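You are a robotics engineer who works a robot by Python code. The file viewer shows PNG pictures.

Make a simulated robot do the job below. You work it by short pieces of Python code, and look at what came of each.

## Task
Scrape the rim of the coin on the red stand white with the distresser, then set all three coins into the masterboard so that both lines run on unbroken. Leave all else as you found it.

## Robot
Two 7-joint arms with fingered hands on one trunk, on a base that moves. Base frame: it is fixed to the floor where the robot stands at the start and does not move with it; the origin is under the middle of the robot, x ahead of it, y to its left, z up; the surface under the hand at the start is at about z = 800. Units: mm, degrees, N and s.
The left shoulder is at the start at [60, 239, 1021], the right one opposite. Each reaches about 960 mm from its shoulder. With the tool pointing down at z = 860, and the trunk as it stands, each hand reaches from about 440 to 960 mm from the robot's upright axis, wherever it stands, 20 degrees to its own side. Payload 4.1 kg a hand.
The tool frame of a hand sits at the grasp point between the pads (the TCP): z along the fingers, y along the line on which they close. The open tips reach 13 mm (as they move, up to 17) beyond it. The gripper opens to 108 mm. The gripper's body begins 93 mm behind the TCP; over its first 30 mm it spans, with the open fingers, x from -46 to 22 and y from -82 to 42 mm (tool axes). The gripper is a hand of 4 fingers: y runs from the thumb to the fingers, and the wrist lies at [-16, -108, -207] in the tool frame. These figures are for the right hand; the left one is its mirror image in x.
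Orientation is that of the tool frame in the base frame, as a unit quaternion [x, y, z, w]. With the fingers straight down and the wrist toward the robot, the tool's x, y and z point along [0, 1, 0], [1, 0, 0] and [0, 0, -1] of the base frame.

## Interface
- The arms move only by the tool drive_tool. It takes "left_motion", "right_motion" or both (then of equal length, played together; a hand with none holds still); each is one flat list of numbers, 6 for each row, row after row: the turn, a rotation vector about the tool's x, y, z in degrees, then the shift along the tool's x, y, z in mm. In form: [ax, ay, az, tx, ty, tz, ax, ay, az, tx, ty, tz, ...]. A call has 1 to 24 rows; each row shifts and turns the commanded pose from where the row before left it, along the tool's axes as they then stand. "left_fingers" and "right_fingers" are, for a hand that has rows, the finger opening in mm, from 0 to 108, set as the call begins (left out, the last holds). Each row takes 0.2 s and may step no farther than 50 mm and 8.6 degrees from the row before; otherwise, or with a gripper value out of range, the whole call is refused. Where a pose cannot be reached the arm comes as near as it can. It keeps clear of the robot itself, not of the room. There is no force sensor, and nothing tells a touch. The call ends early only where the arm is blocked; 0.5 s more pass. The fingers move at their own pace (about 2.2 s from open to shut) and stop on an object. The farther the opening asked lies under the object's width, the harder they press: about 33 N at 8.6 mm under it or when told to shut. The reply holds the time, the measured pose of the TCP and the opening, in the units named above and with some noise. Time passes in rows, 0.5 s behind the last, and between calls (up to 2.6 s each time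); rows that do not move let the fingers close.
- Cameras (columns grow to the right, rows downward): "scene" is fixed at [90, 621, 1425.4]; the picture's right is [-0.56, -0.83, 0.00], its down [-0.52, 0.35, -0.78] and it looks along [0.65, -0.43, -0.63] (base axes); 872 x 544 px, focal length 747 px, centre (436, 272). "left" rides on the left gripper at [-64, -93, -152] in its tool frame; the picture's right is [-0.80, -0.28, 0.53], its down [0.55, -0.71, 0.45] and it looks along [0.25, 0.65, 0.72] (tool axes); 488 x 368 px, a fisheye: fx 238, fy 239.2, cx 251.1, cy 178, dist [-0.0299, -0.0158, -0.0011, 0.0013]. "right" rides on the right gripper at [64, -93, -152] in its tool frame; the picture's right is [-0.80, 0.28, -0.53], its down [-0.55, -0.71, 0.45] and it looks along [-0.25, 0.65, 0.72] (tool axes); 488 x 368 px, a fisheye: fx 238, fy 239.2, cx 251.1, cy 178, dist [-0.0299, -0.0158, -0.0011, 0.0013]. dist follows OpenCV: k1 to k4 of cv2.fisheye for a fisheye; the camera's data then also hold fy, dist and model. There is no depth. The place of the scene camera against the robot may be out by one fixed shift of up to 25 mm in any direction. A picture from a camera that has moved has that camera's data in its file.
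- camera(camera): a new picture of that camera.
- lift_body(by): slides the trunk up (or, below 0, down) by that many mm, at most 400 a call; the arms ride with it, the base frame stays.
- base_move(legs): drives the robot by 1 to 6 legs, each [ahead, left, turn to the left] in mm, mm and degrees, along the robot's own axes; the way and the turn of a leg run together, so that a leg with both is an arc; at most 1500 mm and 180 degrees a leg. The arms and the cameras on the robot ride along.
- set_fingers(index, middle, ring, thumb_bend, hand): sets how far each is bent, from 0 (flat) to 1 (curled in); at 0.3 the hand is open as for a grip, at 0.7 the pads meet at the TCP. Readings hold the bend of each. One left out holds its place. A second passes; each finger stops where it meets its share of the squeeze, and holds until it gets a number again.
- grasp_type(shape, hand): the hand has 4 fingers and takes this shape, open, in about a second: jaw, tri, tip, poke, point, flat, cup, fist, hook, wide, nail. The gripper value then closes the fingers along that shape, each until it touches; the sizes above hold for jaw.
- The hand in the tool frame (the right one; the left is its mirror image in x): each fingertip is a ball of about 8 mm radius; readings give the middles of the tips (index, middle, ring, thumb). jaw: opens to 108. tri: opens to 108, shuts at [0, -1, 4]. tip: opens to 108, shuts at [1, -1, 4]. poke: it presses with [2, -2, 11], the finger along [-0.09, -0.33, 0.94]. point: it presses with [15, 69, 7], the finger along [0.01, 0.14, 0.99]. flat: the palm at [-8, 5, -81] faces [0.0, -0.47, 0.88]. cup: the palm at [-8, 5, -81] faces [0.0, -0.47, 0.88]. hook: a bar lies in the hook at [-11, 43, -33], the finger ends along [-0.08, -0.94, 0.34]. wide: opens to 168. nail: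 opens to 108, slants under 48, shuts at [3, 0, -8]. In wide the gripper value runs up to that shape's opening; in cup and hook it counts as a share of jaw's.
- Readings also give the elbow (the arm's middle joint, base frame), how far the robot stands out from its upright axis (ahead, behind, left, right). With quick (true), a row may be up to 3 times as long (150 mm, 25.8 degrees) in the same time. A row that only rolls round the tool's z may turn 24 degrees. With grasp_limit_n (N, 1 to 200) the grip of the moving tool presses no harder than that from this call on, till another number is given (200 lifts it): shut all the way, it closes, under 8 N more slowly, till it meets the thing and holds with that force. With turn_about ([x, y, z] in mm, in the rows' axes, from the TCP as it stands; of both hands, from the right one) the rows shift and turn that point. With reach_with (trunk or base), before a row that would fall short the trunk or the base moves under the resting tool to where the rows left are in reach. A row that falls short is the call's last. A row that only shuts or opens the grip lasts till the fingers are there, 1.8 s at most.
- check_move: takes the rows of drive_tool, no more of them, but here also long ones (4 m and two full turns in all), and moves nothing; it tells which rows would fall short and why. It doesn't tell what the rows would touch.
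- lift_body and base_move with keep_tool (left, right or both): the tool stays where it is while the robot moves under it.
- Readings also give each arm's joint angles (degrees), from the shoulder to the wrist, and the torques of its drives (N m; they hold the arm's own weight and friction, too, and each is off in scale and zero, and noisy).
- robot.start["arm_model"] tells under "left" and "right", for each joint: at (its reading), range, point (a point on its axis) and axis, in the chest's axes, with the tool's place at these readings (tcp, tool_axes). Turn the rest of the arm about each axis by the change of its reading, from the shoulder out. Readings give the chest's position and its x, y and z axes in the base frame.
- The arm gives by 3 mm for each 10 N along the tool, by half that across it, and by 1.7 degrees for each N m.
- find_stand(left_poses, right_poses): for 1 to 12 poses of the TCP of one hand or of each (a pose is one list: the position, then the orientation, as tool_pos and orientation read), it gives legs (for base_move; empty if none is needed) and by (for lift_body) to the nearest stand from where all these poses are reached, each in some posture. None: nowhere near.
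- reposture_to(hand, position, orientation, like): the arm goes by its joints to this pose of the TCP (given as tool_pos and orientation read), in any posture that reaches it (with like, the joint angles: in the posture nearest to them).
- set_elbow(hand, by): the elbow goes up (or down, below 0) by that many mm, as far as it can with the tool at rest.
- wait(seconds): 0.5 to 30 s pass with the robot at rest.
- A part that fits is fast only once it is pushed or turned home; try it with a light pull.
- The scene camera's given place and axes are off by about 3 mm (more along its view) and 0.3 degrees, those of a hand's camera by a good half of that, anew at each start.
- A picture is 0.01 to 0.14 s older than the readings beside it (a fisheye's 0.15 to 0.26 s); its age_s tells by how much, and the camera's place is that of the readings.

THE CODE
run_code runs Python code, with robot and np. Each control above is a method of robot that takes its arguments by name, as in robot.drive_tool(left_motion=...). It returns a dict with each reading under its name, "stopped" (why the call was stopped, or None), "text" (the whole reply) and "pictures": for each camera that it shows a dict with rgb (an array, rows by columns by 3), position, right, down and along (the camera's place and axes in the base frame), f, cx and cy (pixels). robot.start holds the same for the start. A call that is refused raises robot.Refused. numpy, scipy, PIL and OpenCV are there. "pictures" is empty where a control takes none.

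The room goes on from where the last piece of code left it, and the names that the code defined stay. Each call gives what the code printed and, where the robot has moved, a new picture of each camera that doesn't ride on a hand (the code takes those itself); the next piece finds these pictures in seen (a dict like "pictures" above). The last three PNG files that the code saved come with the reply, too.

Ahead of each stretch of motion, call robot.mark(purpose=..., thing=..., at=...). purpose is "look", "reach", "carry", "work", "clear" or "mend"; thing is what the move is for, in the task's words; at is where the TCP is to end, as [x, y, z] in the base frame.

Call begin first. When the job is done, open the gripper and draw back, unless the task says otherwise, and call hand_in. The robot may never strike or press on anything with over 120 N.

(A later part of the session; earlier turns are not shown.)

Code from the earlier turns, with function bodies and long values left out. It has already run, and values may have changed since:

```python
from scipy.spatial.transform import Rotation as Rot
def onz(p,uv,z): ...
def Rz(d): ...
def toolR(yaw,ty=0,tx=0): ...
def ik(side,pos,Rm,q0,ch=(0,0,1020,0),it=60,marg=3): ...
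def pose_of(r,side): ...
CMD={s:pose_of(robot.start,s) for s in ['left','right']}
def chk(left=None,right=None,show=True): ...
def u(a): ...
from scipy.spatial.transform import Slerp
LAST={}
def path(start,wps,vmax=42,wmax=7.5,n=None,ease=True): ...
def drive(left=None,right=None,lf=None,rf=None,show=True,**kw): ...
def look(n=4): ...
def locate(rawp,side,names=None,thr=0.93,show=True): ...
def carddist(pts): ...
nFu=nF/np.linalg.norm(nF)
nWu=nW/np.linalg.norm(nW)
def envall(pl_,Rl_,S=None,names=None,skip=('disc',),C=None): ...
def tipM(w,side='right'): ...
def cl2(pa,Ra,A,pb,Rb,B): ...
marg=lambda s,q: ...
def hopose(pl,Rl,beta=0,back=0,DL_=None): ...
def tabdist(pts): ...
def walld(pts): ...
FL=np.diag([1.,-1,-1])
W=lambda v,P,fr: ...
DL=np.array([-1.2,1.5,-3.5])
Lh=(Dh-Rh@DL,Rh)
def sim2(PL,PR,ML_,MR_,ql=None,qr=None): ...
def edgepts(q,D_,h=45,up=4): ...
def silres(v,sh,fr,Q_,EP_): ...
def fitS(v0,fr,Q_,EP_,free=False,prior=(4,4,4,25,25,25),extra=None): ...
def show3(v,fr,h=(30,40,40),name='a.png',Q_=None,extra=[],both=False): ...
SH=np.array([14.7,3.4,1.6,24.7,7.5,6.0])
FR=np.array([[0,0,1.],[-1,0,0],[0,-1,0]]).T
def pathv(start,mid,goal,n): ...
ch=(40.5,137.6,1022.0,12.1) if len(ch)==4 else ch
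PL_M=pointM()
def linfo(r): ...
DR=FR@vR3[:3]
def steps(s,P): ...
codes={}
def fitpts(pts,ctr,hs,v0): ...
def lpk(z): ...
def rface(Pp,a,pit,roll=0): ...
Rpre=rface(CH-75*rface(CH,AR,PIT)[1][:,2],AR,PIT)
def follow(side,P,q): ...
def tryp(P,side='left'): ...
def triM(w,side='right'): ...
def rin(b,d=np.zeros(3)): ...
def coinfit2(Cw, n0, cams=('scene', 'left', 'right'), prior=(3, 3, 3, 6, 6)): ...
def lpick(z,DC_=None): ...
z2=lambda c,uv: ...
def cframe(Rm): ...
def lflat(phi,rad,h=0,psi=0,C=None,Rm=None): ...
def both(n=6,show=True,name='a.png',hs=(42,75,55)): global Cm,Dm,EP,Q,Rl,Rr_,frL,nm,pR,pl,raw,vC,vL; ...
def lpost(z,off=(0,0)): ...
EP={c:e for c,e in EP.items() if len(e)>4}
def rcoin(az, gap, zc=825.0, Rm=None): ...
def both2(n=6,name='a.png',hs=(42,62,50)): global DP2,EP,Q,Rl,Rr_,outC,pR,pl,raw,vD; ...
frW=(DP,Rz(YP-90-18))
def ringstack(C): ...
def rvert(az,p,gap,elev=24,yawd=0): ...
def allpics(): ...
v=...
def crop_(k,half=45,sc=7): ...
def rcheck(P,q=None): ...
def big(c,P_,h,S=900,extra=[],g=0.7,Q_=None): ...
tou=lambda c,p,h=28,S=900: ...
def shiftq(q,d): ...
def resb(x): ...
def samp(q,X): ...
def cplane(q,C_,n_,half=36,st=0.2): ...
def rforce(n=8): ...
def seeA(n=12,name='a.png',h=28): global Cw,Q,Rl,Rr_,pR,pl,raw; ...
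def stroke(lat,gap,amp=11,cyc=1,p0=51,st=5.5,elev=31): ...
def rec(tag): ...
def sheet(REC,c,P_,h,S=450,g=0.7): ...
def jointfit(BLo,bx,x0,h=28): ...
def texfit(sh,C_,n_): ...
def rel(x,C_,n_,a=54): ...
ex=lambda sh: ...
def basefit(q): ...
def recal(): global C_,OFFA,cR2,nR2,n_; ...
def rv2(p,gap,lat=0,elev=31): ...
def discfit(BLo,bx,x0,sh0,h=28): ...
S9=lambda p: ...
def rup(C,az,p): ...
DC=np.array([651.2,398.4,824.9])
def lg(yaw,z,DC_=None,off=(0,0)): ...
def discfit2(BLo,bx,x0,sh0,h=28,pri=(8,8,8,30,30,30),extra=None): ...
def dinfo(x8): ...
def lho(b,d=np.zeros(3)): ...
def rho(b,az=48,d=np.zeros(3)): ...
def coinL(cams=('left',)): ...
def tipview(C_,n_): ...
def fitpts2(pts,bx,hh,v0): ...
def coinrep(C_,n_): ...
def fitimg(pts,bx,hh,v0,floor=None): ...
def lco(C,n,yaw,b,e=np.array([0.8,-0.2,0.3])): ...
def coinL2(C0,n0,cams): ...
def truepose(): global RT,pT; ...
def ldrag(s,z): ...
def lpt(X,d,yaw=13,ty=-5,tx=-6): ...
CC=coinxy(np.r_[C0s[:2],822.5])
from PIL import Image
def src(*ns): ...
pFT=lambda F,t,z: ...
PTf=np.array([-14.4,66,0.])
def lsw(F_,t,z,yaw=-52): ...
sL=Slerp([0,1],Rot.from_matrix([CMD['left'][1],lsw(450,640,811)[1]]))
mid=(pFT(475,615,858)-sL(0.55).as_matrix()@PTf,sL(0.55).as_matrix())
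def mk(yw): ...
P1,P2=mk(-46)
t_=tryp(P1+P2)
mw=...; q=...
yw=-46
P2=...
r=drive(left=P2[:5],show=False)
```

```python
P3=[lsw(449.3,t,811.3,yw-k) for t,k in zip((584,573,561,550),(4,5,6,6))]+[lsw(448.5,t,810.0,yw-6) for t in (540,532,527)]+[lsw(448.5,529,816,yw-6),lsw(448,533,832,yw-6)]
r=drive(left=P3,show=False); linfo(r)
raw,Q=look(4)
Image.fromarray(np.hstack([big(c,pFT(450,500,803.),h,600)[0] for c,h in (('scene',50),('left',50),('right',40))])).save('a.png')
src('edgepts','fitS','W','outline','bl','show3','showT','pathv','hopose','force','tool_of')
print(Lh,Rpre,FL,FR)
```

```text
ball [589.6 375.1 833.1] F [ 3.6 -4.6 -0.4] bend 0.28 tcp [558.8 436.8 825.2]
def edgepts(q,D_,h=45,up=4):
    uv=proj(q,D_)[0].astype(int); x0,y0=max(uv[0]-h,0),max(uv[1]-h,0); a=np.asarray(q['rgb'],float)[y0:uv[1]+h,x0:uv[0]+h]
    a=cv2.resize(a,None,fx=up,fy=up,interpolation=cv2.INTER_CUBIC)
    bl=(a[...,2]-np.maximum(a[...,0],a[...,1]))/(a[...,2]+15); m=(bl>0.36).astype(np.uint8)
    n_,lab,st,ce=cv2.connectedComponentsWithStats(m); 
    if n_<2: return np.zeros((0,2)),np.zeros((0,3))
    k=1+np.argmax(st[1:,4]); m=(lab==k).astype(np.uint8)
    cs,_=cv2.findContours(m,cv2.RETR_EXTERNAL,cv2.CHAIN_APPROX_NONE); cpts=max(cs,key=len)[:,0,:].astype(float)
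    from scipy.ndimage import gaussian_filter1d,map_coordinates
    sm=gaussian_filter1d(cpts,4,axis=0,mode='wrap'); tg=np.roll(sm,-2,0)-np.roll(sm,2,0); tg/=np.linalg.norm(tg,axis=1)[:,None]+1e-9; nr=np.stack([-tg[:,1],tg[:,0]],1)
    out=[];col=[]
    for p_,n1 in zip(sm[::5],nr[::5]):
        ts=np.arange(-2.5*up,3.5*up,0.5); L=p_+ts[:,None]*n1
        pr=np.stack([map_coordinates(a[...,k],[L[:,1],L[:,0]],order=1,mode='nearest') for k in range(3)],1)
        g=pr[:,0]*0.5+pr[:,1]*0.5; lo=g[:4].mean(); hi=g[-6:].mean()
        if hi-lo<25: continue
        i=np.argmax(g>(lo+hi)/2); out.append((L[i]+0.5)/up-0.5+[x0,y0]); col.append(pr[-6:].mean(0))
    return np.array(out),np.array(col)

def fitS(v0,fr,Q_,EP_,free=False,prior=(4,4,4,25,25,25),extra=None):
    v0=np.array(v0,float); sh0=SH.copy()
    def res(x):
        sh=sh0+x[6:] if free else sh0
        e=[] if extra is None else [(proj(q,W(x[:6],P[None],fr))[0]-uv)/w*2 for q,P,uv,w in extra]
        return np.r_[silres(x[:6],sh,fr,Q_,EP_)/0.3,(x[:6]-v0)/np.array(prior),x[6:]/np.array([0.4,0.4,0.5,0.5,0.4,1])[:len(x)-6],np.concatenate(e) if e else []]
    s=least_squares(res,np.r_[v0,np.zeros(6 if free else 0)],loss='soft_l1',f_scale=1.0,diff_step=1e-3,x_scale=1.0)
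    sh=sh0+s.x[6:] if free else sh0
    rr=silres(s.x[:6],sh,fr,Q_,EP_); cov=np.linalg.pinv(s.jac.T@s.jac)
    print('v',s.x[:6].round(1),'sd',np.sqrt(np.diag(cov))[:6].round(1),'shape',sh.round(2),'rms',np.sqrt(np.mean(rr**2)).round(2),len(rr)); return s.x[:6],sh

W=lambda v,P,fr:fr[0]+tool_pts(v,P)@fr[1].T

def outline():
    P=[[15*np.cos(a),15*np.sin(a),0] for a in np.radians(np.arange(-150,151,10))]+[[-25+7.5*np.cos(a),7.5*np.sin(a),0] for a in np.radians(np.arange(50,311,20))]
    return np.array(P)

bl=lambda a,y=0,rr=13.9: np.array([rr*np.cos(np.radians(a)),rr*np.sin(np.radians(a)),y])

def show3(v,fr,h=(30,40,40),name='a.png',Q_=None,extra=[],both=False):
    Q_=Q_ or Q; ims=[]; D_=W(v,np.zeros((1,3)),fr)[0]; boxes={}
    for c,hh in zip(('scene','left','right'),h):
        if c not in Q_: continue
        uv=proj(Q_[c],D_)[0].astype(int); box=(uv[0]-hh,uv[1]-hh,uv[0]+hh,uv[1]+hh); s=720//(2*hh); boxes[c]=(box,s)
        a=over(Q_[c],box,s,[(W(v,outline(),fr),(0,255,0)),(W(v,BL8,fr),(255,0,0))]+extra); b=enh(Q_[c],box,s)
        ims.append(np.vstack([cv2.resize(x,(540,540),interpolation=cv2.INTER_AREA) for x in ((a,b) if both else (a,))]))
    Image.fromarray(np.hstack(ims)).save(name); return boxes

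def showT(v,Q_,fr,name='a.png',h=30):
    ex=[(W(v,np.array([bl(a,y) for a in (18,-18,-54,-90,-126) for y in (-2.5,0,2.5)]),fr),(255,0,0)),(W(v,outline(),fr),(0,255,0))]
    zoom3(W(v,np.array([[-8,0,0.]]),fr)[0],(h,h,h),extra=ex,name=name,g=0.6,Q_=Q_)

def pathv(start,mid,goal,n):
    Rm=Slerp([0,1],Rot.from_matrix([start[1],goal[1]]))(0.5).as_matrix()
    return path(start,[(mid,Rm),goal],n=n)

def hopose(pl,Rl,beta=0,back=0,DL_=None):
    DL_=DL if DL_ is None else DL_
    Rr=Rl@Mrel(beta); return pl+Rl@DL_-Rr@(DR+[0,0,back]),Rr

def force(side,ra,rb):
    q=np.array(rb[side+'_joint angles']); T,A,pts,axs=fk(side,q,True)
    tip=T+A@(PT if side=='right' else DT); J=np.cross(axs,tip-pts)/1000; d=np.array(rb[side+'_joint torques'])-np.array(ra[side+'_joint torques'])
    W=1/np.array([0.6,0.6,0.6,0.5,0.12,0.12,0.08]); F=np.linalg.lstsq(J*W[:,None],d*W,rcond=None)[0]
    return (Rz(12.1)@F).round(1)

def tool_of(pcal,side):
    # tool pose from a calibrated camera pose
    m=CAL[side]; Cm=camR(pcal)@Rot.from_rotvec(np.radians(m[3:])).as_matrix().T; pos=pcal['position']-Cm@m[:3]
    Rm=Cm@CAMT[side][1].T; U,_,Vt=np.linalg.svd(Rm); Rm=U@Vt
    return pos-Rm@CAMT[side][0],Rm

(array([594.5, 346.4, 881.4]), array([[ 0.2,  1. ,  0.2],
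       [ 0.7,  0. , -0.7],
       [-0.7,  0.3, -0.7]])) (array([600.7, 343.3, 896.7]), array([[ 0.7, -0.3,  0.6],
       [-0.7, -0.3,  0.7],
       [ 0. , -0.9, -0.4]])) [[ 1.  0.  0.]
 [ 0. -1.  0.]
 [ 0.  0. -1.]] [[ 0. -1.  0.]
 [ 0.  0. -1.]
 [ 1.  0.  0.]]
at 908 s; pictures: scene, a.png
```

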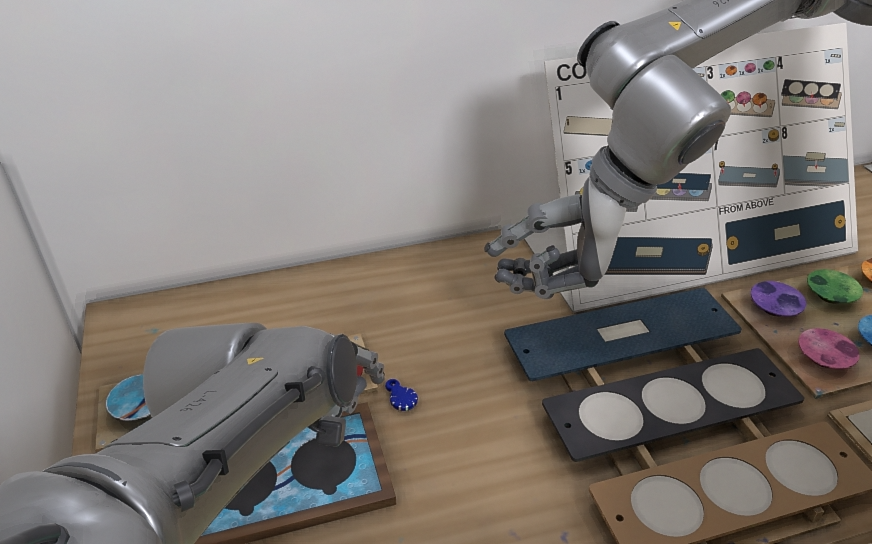

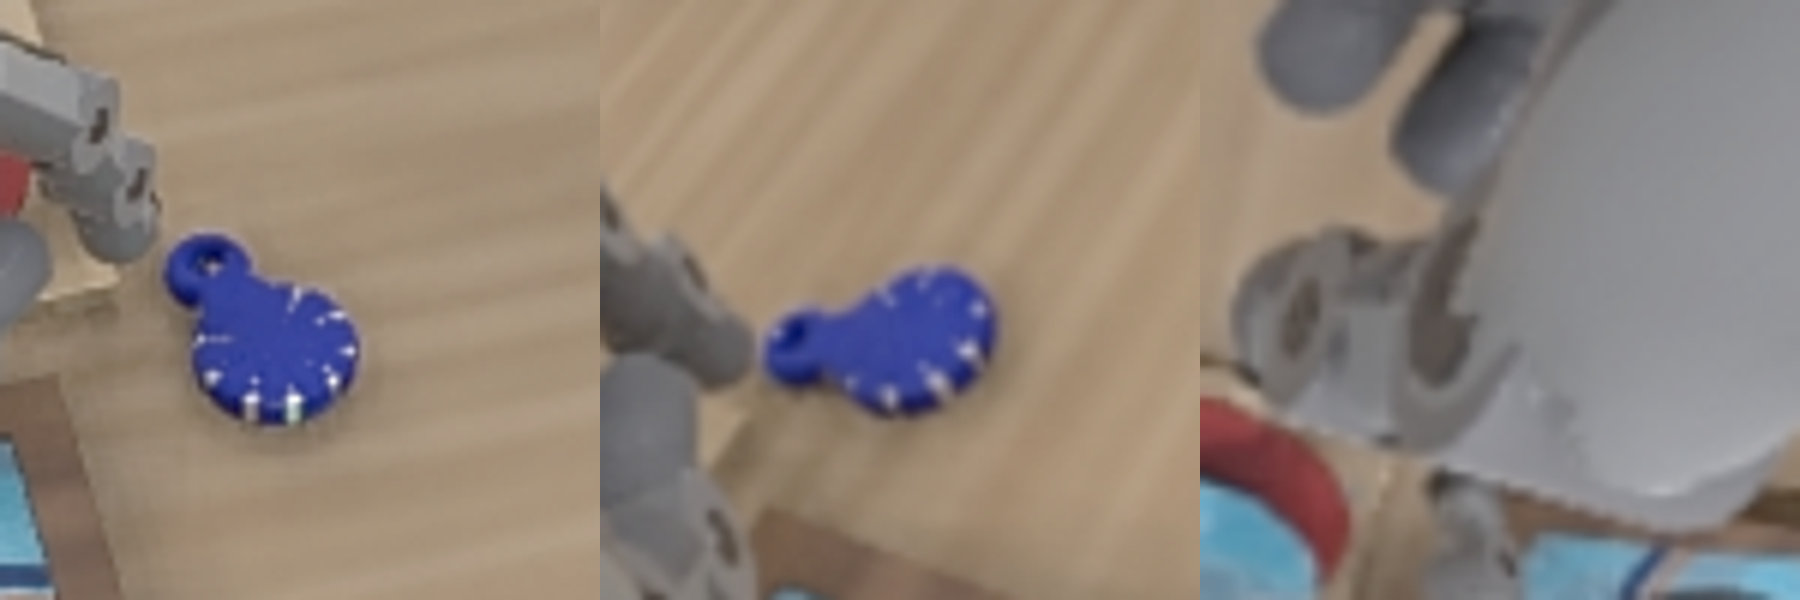

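```python
P0=onz(Q['scene'],np.array([403,398.]),806); print(P0)
Q['left']=locate(raw['left'],'left')
frW=(np.array([P0[0],P0[1],803.3]),Rz(-140)); EP={}
for c in ('scene','left'):
    e_,col=edgepts(Q[c],frW[0]); good=(col[:,0]-col[:,2])>18; EP[c]=e_[good]
v,sh=fitS([0.01]*6,frW,Q,EP,prior=(4,4,0.3,0.5,0.5,20))
DC=W(v,np.zeros((1,3)),frW)[0]; nose=-140+v[5]; print(DC,nose)
show3(v,frW,Q_={c:Q[c] for c in ('scene','left')})
for k,t in codes.items():
    if 'ho2' in t or 'discrel' in t: print(k,end=' ')
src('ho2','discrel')
```

```text
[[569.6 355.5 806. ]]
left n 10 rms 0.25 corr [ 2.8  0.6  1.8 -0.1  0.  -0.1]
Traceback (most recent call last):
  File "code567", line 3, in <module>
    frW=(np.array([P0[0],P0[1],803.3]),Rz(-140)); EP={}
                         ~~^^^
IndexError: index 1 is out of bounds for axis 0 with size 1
at 908 s; pictures: none, as the robot has not moved
```

```python
P0=P0[0]
frW=(np.array([P0[0],P0[1],803.3]),Rz(-140)); EP={}
for c in ('scene','left'):
    e_,col=edgepts(Q[c],frW[0]); good=(col[:,0]-col[:,2])>18; EP[c]=e_[good]
v,sh=fitS([0.01]*6,frW,Q,EP,prior=(4,4,0.3,0.5,0.5,20))
DC=W(v,np.zeros((1,3)),frW)[0]; nose=-140+v[5]; print(DC,nose)
show3(v,frW,Q_={c:Q[c] for c in ('scene','left')})
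ks=[k for k,t in codes.items() if 'ho2' in t or 'discrel' in t]; print(ks)
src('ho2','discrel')
print([k for k,t in codes.items() if "shape='nail'" in t])
```

```text
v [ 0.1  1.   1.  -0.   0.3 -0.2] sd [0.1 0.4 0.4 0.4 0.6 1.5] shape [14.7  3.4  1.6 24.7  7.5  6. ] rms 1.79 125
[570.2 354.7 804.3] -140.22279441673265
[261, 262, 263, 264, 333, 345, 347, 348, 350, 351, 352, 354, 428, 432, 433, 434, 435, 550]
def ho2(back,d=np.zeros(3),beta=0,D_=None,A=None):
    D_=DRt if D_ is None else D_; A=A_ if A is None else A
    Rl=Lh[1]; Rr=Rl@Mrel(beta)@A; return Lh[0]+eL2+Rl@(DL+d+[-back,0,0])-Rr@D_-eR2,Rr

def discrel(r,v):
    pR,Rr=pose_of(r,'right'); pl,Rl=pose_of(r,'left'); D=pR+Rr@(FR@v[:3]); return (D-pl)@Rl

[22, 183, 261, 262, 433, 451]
at 908 s; pictures: a.png
```

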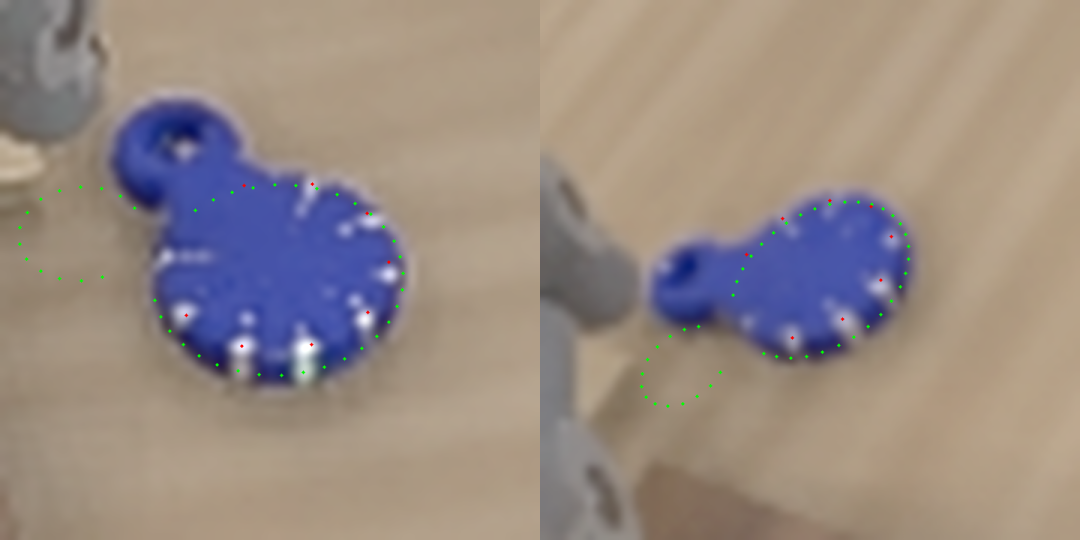

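```python
frW=(np.array([570.2,354.7,803.4]),Rz(-176))
v,sh=fitS([0.01]*6,frW,Q,EP,prior=(4,4,0.3,0.5,0.5,20))
DC=W(v,np.zeros((1,3)),frW)[0]; nose=-176+v[5]; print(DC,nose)
show3(v,frW,Q_={c:Q[c] for c in ('scene','left')})
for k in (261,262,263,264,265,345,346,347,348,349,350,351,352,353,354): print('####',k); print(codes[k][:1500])
```

```text
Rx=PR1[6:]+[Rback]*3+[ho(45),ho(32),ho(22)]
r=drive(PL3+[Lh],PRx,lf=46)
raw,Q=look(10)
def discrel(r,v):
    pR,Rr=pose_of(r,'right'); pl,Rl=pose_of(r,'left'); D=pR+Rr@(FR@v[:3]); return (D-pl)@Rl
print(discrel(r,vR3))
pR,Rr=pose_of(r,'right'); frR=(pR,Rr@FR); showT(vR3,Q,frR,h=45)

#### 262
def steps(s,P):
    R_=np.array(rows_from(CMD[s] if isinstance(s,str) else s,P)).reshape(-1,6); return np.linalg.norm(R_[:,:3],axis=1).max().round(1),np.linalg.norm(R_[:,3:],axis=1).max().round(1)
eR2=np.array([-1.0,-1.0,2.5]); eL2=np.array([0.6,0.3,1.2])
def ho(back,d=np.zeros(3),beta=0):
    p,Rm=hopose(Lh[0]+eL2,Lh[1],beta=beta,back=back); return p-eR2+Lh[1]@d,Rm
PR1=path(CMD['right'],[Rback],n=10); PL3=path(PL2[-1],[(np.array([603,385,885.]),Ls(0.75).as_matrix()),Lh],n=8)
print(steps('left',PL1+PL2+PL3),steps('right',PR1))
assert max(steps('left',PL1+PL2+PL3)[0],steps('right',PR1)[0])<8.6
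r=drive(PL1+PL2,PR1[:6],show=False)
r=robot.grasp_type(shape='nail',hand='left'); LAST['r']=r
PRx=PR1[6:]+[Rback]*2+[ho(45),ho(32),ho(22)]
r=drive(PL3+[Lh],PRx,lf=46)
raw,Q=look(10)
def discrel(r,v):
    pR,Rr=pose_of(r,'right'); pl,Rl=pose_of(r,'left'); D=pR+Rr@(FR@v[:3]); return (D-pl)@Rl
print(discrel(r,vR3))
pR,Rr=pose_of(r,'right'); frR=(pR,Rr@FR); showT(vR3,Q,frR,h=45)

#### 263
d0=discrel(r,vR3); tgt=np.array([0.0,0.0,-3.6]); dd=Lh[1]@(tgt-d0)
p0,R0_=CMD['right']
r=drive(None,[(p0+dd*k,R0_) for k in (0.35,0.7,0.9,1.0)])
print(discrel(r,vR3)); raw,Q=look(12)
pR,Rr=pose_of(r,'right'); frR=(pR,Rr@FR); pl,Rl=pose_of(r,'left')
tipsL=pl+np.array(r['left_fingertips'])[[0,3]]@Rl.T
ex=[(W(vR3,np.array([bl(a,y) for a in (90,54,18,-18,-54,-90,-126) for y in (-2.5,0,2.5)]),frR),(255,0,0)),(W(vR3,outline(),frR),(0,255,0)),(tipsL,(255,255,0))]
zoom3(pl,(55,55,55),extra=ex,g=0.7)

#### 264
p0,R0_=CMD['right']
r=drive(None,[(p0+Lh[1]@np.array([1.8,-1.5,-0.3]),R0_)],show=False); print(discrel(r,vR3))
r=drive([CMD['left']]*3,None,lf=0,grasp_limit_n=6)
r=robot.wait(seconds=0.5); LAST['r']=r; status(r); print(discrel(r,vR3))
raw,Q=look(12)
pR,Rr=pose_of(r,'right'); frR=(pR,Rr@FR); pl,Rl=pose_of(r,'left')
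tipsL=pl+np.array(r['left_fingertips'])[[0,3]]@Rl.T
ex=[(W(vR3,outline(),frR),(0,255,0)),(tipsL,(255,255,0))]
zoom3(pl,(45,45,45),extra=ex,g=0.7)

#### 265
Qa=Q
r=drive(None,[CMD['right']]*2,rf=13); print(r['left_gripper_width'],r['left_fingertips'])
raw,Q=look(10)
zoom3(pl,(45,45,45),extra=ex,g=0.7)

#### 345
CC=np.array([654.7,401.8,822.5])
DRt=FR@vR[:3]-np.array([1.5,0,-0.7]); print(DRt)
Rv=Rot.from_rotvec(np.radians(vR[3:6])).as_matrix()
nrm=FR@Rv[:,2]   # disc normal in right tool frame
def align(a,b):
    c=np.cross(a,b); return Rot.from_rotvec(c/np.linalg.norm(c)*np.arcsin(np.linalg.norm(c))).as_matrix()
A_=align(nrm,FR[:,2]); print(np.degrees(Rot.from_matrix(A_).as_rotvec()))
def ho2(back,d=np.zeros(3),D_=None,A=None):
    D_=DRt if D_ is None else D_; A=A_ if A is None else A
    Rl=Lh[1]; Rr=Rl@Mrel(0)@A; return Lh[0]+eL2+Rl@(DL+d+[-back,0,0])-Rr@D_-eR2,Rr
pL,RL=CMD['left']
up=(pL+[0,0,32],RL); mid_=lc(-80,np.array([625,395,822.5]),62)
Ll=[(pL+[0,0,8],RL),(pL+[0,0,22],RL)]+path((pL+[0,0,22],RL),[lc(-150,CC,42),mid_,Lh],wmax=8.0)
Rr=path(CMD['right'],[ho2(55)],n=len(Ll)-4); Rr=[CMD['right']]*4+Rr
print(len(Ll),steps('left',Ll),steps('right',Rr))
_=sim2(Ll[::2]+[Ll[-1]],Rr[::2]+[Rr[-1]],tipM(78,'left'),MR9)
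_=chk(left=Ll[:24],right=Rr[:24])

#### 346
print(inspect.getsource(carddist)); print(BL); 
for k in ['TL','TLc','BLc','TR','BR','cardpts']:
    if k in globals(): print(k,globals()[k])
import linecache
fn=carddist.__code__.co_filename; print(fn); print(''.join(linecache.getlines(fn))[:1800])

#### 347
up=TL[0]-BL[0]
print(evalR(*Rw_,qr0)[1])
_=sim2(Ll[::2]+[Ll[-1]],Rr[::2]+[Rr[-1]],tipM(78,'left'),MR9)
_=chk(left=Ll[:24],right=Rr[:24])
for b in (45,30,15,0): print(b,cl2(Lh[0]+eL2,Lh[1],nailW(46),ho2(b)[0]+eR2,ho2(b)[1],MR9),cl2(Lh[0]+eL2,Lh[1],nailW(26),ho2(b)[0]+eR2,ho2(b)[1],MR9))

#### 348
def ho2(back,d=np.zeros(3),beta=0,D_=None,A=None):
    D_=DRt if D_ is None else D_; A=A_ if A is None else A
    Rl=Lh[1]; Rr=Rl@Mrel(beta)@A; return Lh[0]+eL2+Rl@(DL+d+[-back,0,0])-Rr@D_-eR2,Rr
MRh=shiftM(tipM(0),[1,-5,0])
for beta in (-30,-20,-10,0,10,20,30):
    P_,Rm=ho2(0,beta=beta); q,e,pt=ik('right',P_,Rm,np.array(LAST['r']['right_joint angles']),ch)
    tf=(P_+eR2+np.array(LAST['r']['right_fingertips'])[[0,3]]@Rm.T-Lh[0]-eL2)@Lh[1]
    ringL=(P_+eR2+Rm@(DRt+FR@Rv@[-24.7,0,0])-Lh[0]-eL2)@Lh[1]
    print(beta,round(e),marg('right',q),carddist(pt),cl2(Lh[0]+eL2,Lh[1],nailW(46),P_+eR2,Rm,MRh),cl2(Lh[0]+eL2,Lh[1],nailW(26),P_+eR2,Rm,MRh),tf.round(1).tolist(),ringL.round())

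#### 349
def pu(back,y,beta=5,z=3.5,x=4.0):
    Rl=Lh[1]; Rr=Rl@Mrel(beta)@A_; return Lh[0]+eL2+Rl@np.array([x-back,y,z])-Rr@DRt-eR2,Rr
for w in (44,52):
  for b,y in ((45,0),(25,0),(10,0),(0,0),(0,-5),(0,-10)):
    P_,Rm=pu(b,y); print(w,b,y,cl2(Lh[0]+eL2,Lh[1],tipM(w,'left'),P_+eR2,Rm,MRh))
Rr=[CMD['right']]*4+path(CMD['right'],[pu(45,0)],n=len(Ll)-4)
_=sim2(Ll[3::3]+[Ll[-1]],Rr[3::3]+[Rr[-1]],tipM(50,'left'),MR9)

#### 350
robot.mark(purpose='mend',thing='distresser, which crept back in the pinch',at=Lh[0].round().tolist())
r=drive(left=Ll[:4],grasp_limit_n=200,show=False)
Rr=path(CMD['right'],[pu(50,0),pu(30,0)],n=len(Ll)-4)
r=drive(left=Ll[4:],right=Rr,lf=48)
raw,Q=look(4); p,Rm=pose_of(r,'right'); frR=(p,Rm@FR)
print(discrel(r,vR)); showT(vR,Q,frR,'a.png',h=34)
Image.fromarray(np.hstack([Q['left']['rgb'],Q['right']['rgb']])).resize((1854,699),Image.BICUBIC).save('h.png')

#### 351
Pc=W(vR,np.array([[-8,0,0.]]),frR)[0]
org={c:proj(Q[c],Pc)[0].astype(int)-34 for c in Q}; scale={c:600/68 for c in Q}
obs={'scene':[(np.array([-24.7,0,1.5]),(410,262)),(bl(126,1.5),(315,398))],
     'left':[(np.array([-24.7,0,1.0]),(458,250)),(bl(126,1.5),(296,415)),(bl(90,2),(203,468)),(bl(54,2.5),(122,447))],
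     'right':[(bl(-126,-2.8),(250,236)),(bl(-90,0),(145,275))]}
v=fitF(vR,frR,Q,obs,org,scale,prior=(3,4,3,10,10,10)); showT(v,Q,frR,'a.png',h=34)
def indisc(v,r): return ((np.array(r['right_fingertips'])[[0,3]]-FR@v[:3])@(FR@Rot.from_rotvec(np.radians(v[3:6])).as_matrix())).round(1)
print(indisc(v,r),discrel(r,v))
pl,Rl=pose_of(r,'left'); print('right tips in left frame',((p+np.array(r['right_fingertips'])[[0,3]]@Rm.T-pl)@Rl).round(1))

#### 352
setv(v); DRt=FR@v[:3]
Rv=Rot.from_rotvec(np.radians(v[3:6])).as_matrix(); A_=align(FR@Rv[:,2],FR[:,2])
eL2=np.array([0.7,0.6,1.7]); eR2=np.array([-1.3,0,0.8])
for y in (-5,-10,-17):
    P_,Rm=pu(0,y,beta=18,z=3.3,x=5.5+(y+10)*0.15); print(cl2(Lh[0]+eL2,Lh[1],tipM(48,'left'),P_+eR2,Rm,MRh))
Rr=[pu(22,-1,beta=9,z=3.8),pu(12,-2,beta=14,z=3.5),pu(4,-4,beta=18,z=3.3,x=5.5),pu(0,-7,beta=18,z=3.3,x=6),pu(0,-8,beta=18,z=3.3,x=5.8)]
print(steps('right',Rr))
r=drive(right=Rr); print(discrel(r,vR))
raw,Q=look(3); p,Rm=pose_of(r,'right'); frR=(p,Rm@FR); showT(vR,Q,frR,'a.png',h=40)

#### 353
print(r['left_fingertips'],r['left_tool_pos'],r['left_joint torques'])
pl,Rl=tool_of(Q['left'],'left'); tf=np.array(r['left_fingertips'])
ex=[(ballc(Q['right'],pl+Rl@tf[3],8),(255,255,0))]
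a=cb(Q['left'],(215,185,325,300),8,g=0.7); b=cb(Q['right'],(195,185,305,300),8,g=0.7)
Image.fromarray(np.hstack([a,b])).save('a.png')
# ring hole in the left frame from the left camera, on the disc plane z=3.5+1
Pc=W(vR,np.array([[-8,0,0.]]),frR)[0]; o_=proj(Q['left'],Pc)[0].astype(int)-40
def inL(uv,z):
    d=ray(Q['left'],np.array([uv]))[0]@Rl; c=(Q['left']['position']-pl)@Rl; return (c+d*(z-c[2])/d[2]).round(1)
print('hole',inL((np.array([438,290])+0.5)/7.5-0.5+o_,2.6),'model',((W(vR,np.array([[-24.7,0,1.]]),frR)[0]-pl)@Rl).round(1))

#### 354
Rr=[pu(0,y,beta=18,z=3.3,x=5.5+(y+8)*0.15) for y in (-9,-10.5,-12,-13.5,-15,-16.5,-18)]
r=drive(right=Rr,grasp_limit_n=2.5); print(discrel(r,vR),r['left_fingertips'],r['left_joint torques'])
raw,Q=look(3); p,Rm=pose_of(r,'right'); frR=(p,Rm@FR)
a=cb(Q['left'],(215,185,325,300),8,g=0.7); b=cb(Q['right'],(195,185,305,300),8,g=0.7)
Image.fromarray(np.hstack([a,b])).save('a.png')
at 908 s; pictures: a.png
```

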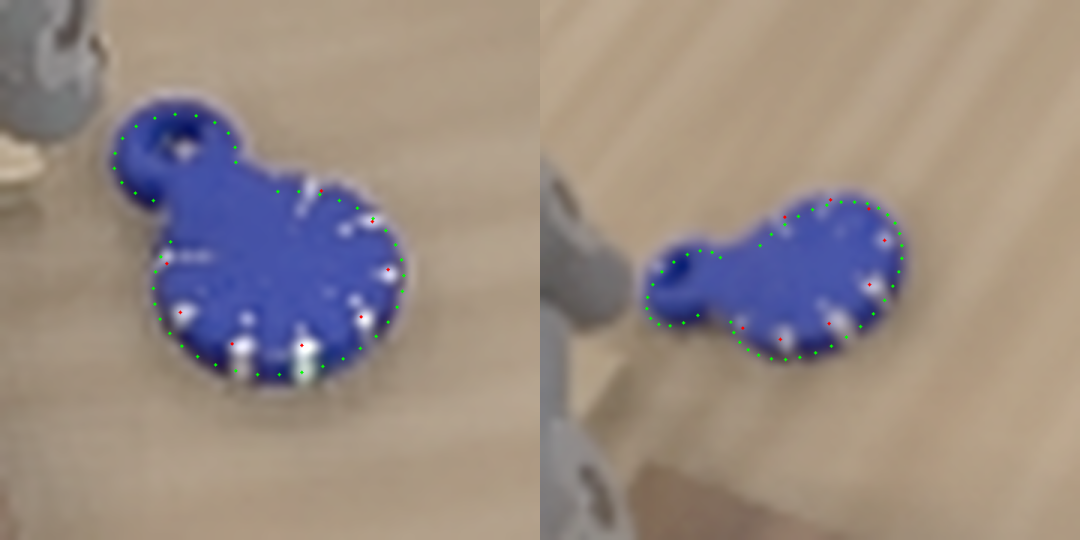

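```python
print(DC,nose)
q=np.array(r['left_joint angles'],float)
for yaw in range(-50,111,10):
    q,e,pt=ik('left',np.array([DC[0],DC[1],801.]),toolR(yaw),q,ch); print(yaw,round(e,1),marg('left',q),q.round(),'tab',tabdist(pt),'card',carddist(pt),'wall',walld(pt))
for yw_ in (60,75,90):
    P=path(CMD['left'],[(np.array([DC[0],DC[1],850.]),toolR(10)),(np.array([DC[0],DC[1],825.]),toolR(yw_)),(np.array([DC[0],DC[1],800.]),toolR(yw_))])
    print(yw_,len(P),tryp(P))
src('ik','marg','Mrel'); print(DL,DR)
```

```text
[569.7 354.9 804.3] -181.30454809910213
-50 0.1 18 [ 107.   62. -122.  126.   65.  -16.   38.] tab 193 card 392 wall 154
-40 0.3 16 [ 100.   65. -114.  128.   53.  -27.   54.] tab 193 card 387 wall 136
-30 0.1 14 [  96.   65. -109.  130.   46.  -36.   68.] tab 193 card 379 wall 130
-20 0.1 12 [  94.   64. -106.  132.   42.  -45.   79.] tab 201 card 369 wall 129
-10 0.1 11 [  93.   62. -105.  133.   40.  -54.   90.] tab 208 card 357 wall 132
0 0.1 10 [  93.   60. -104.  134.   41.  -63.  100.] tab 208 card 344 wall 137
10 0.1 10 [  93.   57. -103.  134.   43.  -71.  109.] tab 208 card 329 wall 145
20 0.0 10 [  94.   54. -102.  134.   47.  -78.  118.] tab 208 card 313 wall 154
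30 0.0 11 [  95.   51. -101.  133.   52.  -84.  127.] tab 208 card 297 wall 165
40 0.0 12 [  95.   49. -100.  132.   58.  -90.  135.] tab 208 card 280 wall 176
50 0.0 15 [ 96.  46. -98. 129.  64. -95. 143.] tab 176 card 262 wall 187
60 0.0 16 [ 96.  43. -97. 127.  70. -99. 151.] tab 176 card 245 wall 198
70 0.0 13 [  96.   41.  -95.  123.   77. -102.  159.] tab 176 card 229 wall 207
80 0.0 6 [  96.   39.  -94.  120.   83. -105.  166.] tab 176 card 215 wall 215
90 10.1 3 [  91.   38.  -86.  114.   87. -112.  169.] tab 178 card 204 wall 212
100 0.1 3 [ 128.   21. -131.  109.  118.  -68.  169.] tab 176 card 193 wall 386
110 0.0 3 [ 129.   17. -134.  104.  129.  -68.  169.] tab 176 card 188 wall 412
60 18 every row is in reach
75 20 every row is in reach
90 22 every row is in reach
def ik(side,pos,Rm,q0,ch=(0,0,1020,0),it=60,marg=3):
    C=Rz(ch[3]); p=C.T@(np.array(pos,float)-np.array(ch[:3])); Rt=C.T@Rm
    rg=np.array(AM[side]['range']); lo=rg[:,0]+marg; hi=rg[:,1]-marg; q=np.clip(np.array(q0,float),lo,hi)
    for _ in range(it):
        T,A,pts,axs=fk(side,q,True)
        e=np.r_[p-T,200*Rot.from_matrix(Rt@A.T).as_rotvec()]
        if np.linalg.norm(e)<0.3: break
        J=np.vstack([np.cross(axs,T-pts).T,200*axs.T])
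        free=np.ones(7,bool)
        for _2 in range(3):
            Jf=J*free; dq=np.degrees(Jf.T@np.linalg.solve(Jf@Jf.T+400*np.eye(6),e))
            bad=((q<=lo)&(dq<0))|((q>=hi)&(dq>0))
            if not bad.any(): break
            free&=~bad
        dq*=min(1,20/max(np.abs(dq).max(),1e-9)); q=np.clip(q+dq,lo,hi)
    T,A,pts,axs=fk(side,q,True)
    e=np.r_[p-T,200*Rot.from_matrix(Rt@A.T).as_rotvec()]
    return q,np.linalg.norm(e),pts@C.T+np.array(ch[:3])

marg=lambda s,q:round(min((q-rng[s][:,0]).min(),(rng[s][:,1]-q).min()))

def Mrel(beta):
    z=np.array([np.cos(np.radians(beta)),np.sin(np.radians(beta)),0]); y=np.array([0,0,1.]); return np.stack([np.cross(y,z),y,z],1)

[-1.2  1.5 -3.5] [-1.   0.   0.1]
at 908 s; pictures: scene
```

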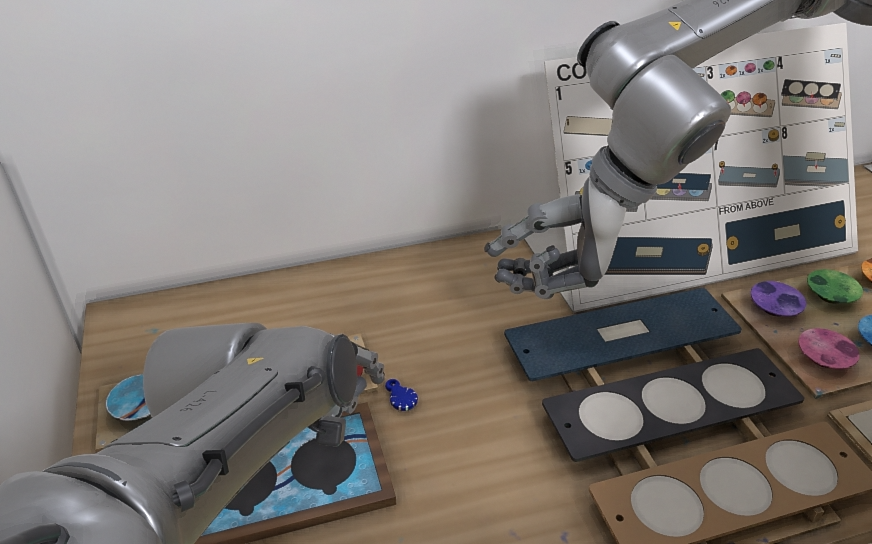

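```python
Cr=np.array([DC[0]-6,DC[1],0])
def lb(P,yaw): Rm=toolR(yaw,-3,-6); return np.array(P,float)-Rm@PTf-np.array([1.2,-0.6,0.5]),Rm
P=[lb(Cr+32*u(38)+[0,0,z],-52) for z in (826,817,811.5)]+[lb(Cr+31*u(a)+[0,0,810.2],y_) for a,y_ in ((32,-52),(20,-52),(6,-52),(-8,-52),(-22,-52),(-36,-52),(-48,-52),(-55,-52))]+[lb(Cr+31*u(-51)+[0,0,815],-52),lb(Cr+31*u(-48)+[0,0,832],-50)]
print(steps('left',P),tryp(P)); q=np.array(r['left_joint angles'],float)
ok=True
for p_ in P[::2]:
    q,e,pt=ik('left',*p_,q,ch); en=envall(*p_,PL_M[1],PL_M[0],skip=('table',),C=CC); c_=cl2(*p_,PL_M,*CMD['right'],triM(14))[0]; print(round(e),marg('left',q),en,c_); ok&=en[0]>1 and c_>30
if ok and 'every row' in tryp(P):
    robot.mark(purpose='mend',thing='distresser, turned so that it can be picked up',at=P[-1][0].round().tolist())
    r=drive(left=P,show=False); linfo(r)
    raw,Q=look(4)
    Image.fromarray(np.hstack([big(c,np.array([570,345,803.]),h,600)[0] for c,h in (('scene',50),('left',50),('right',40))])).save('a.png')
```

```text
(np.float64(2.0), np.float64(17.0)) every row is in reach
0 21 (np.float64(13.4), 'plank', 'index') 155.8
0 21 (np.float64(2.3), 'plank', 'index') 161.4
0 21 (np.float64(0.2), 'plank', 'index') 154.0
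0 20 (np.float64(2.0), 'table', 'index') 140.9
0 18 (np.float64(2.0), 'table', 'index') 128.7
0 17 (np.float64(2.0), 'table', 'index') 122.6
0 16 (np.float64(23.8), 'table', 'index') 113.9
at 908 s; pictures: scene
```

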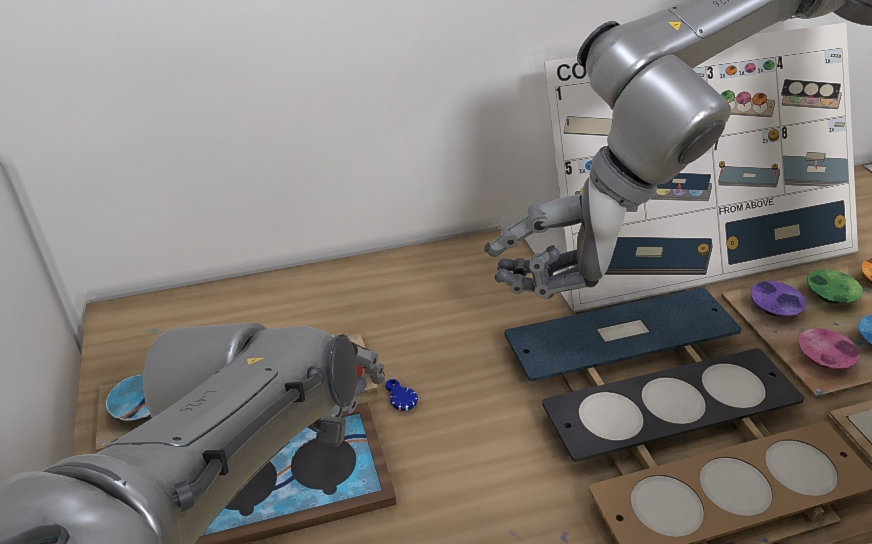

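```python
P=[lb(Cr+31*u(38)+[0,0,z],-52) for z in (826,817,812)]+[lb(Cr+rr_*u(a)+[0,0,z],-52) for a,rr_,z in ((32,30.5,811.3),(20,30,811),(6,30.5,810.4),(-8,31,810.2),(-22,31,810.2),(-36,31,810.2),(-48,31,810.2),(-55,31,810.2))]+[lb(Cr+31*u(-51)+[0,0,815],-52),lb(Cr+31*u(-48)+[0,0,832],-50)]
ens=[envall(*p_,PL_M[1],PL_M[0],skip=('table',),C=CC)[:2] for p_ in P]; print(ens)
if min(e[0] for e in ens)>0.5:
    robot.mark(purpose='mend',thing='distresser, turned so that it can be picked up',at=P[-1][0].round().tolist())
    r=drive(left=P,show=False); linfo(r)
    raw,Q=look(4)
    Image.fromarray(np.hstack([big(c,np.array([570,345,803.]),h,600)[0] for c,h in (('scene',50),('left',50),('right',40))])).save('a.png')
```

```text
[(np.float64(13.6), 'plank'), (np.float64(6.1), 'plank'), (np.float64(3.0), 'plank'), (np.float64(1.1), 'plank'), (np.float64(1.3), 'plank'), (np.float64(2.2), 'table'), (np.float64(2.0), 'table'), (np.float64(2.0), 'table'), (np.float64(2.0), 'table'), (np.float64(2.0), 'table'), (np.float64(2.0), 'table'), (np.float64(6.8), 'table'), (np.float64(23.8), 'table')]
   ball [585.6 329.3 832.9] F [ 4.1 -5.7 -1.2] bend 0.28 tcp [554.1 390.5 824.8]
at 912 s; pictures: scene, a.png
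```

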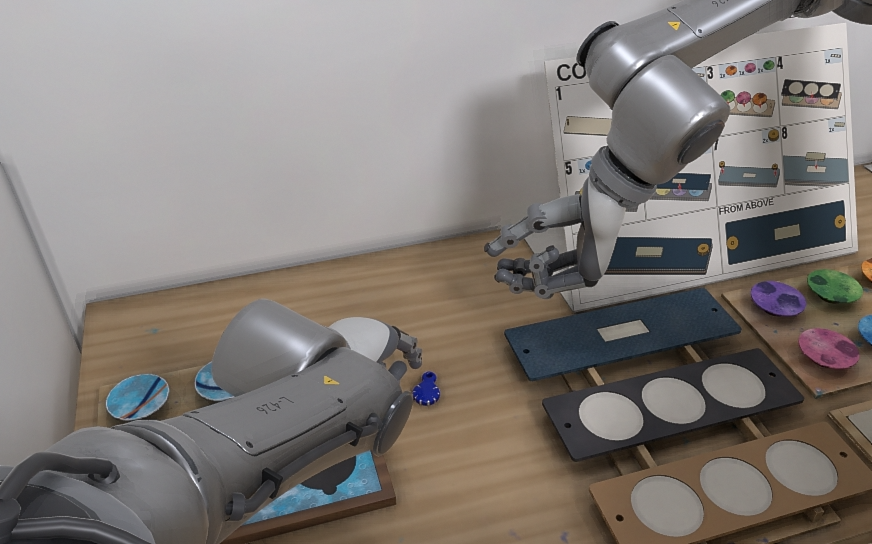

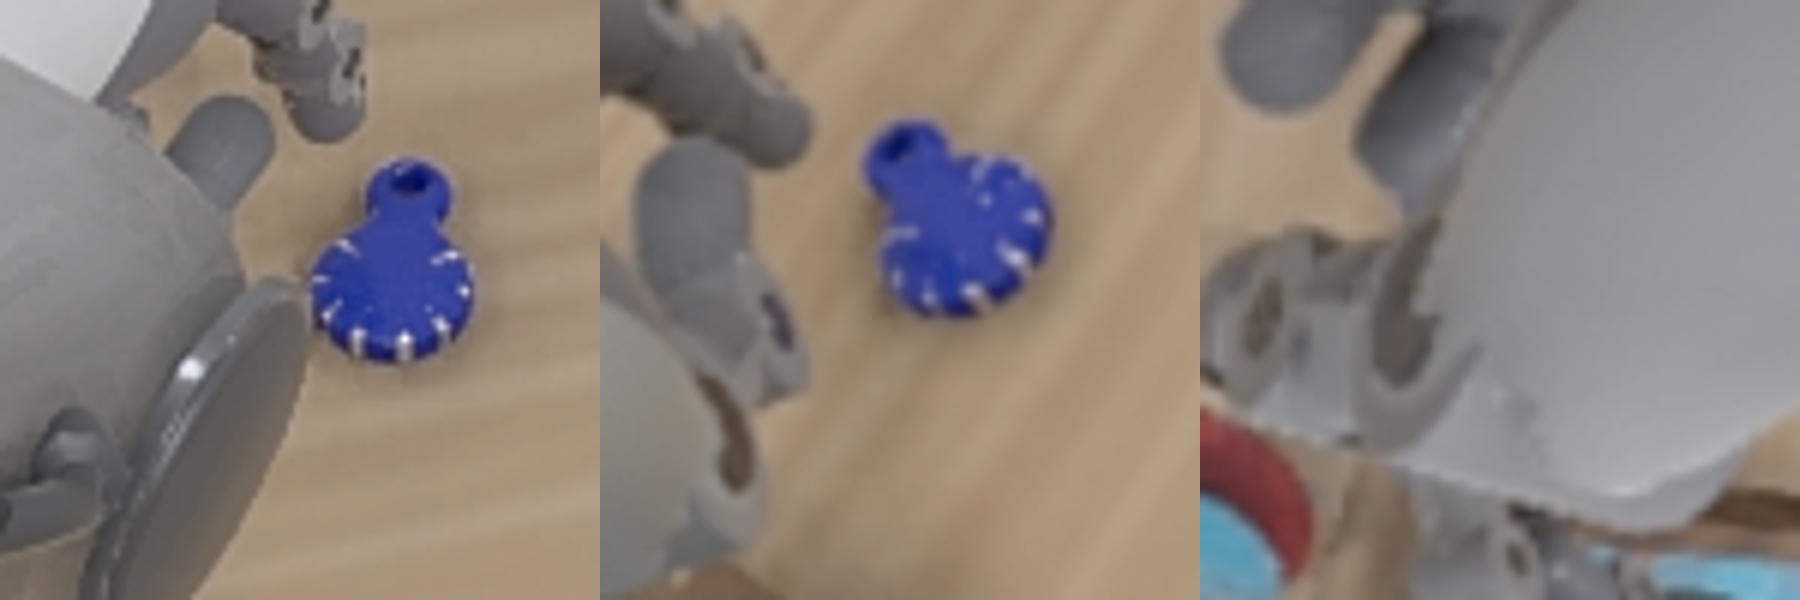

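```python
Q['left']=locate(raw['left'],'left')
P0=onz(Q['scene'],np.array([426,395.]),806)[0]
frW=(np.array([P0[0],P0[1],803.4]),Rz(142)); EP={}
for c in ('scene','left'):
    e_,col=edgepts(Q[c],frW[0]); good=(col[:,0]-col[:,2])>18; EP[c]=e_[good]
v,sh=fitS([0.01]*6,frW,Q,EP,prior=(4,4,0.1,0.3,0.3,20))
DC=W(v,np.zeros((1,3)),frW)[0]; nose=142+v[5]; print(DC,nose)
show3(v,frW,Q_={c:Q[c] for c in ('scene','left')})
yawP=nose-90; RP=toolR(yawP); gP=np.array([DC[0],DC[1],0])-RP@np.array([-1.2,0.9,0])+[0,0,799.0]; print(gP)
A1=(gP+[-0.8,0.3,26],RP)
PL_=pathv(CMD['left'],(CMD['left'][0]+A1[0])/2+[0,0,16],A1,15)
print(CMD['right'][0],CMD['right'][1].round(2))
DR=np.array([0.3,0.3,6.0])
for b in (55,90,130): print(b,hopose(*Lh,back=b)[0])
_=sim2(PL_[::3]+[PL_[-1],(gP,RP)],[CMD['right']],tipM(60,'left'),triM(14)); c=chk(PL_)
```

```text
left n 9 rms 0.17 corr [ 0.6 -1.1 -0.1 -0.  -0.  -0. ]
v [-0.   0.   0.1  0.   0.  -0. ] sd [0.4 0.1 0.1 0.3 0.2 0.4] shape [14.7  3.4  1.6 24.7  7.5  6. ] rms 1.66 117
[559.5 332.6 803.5] 141.99967632633275
[558.  332.6 799. ]
[590. 215. 925.] [[ 0.7 -0.3  0.6]
 [-0.7 -0.3  0.7]
 [-0.  -0.9 -0.4]]
55 [582.9 304.4 925.9]
90 [576.2 279.3 949.4]
130 [568.5 250.6 976.1]
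0 e 0 0 m 15 27 hh 124.3 index index env -2.8 frame 64.6 album card 167 tab 204 wall 128 arms 395
1 e 0 0 m 9 27 hh 122.1 index index env 12.2 frame 64.6 album card 167 tab 218 wall 114 arms 349
2 e 0 0 m 5 27 hh 118.7 palm thumb env 25.5 plank 64.6 album card 167 tab 241 wall 122 arms 291
3 e 0 0 m 5 27 hh 62.5 cam flange env 22.5 plank 64.6 album card 167 tab 242 wall 147 arms 230
4 e 0 0 m 10 27 hh 13.7 cam thumb env 17.0 plank 64.6 album card 167 tab 204 wall 184 arms 175
5 e 0 0 m 13 27 hh -7.2 cam thumb env 13.5 table 64.6 album card 167 tab 200 wall 198 arms 160
6 e 0 0 m 14 27 hh -9.0 cam curl env -12.5 table 64.6 album card 167 tab 174 wall 198 arms 174
every row is in reach
left fingertips at the last pose, as now bent (base frame): [[612.0, 377.0, 826.0], [545.0, 333.0, 887.0], [531.0, 341.0, 894.0], [588.0, 352.0, 855.0]]
at 912 s; pictures: scene, a.png
```

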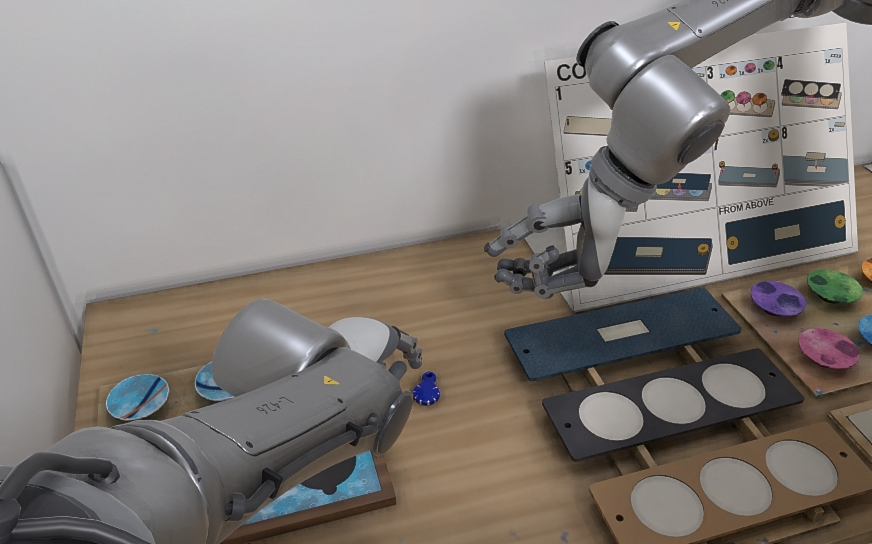

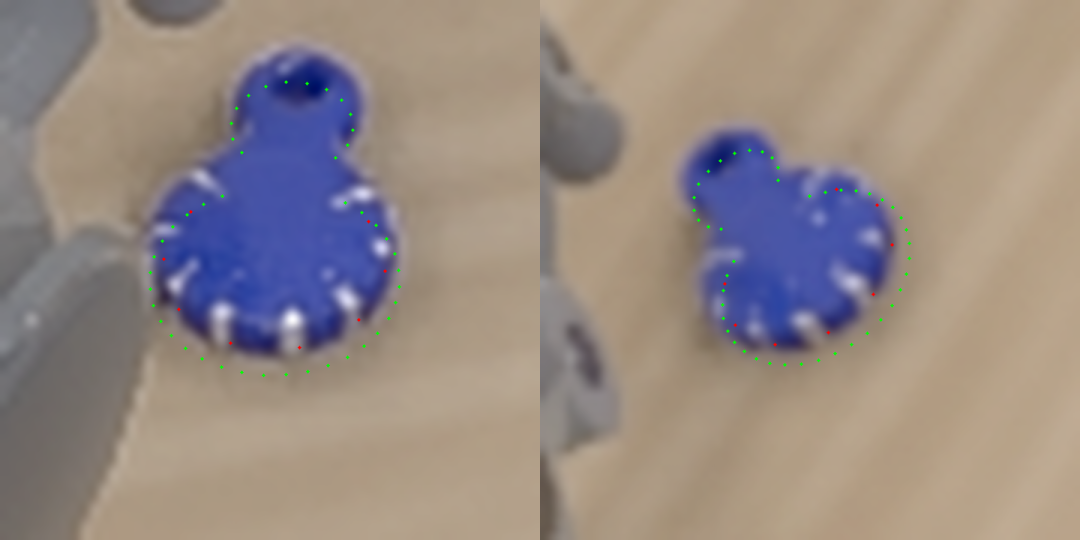

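```python
from scipy.optimize import minimize
def flatfit(P0,nose0,cams=('scene','left')):
    EP={}; fr=(np.array([P0[0],P0[1],803.4]),Rz(nose0))
    for c in cams:
        e_,col=edgepts(Q[c],fr[0]); EP[c]=e_[(col[:,0]-col[:,2])>18]
    f=lambda x:np.sum(np.log1p((silres(np.array([x[0],x[1],0,0,0,x[2]]),SH,fr,Q,EP)/0.5)**2))
    s=minimize(f,[0,0,0],method='Nelder-Mead',options=dict(initial_simplex=[[0,0,0],[-2,0,0],[0,2,0],[0,0,5]],xatol=0.03,fatol=0.05))
    v=np.array([s.x[0],s.x[1],0,0,0,s.x[2]]); print('rms',np.sqrt(np.mean(silres(v,SH,fr,Q,EP)**2)).round(2))
    D=W(v,np.zeros((1,3)),fr)[0]; return D,nose0+s.x[2]
DC,nose=flatfit(DC,142); print(DC,nose)
frW=(DC,Rz(nose)); show3(np.zeros(6),frW,Q_={c:Q[c] for c in ('scene','left')})
yawP=nose-90; RP=toolR(yawP); gP=np.array([DC[0],DC[1],0])-RP@np.array([-1.2,0.9,0])+[0,0,799.0]; print(gP)
pR0,RR0=CMD['right']
for d in ([0,-50,0],[0,-70,10],[-30,-60,20],[40,-30,0],[50,-10,10],[30,-50,10]):
    print(d); _=sim2([(gP+[0,0,26],RP),(gP,RP)],[(pR0+d,RR0)],tipM(40,'left'),triM(14))
```

```text
rms 0.67
[563.2 330.4 803.4] 139.11937097210492
[561.7 330.5 799. ]
[0, -50, 0]
0 e 0 0 m 14 22 hh 31.4 cam thumb env 13.5 table 64.6 album card 164 tab 200 wall 192 arms 207
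1 e 0 0 m 14 22 hh 26.6 cam curl env -12.5 table 64.6 album card 164 tab 174 wall 193 arms 218
[0, -70, 10]
0 e 0 0 m 14 21 hh 48.6 cam thumb env 13.5 table 74.6 album card 169 tab 200 wall 192 arms 229
1 e 0 0 m 14 21 hh 42.1 cam curl env -12.5 table 74.6 album card 169 tab 174 wall 193 arms 240
[-30, -60, 20]
0 e 0 0 m 14 17 hh 24.7 cam thumb env 13.5 table 84.6 album card 187 tab 200 wall 192 arms 225
1 e 0 0 m 14 17 hh 22.5 cam thumb env -12.5 table 84.6 album card 187 tab 174 wall 193 arms 237
[40, -30, 0]
0 e 0 0 m 14 31 hh 37.3 cam palm env 13.5 table 64.6 album card 148 tab 200 wall 192 arms 194
1 e 0 0 m 14 31 hh 26.1 cam curl env -12.5 table 64.6 album card 148 tab 174 wall 193 arms 205
[50, -10, 10]
0 e 0 0 m 14 34 hh 17.7 cam palm env 13.5 table 74.6 album card 150 tab 200 wall 192 arms 184
1 e 0 0 m 14 34 hh 15.8 cam palm env -12.5 table 74.6 album card 150 tab 174 wall 193 arms 198
[30, -50, 10]
0 e 0 0 m 14 28 hh 42.3 cam curl env 13.5 table 74.6 album card 156 tab 200 wall 192 arms 214
1 e 0 0 m 14 28 hh 31.3 cam curl env -12.5 table 74.6 album card 156 tab 174 wall 193 arms 225
at 912 s; pictures: a.png
```

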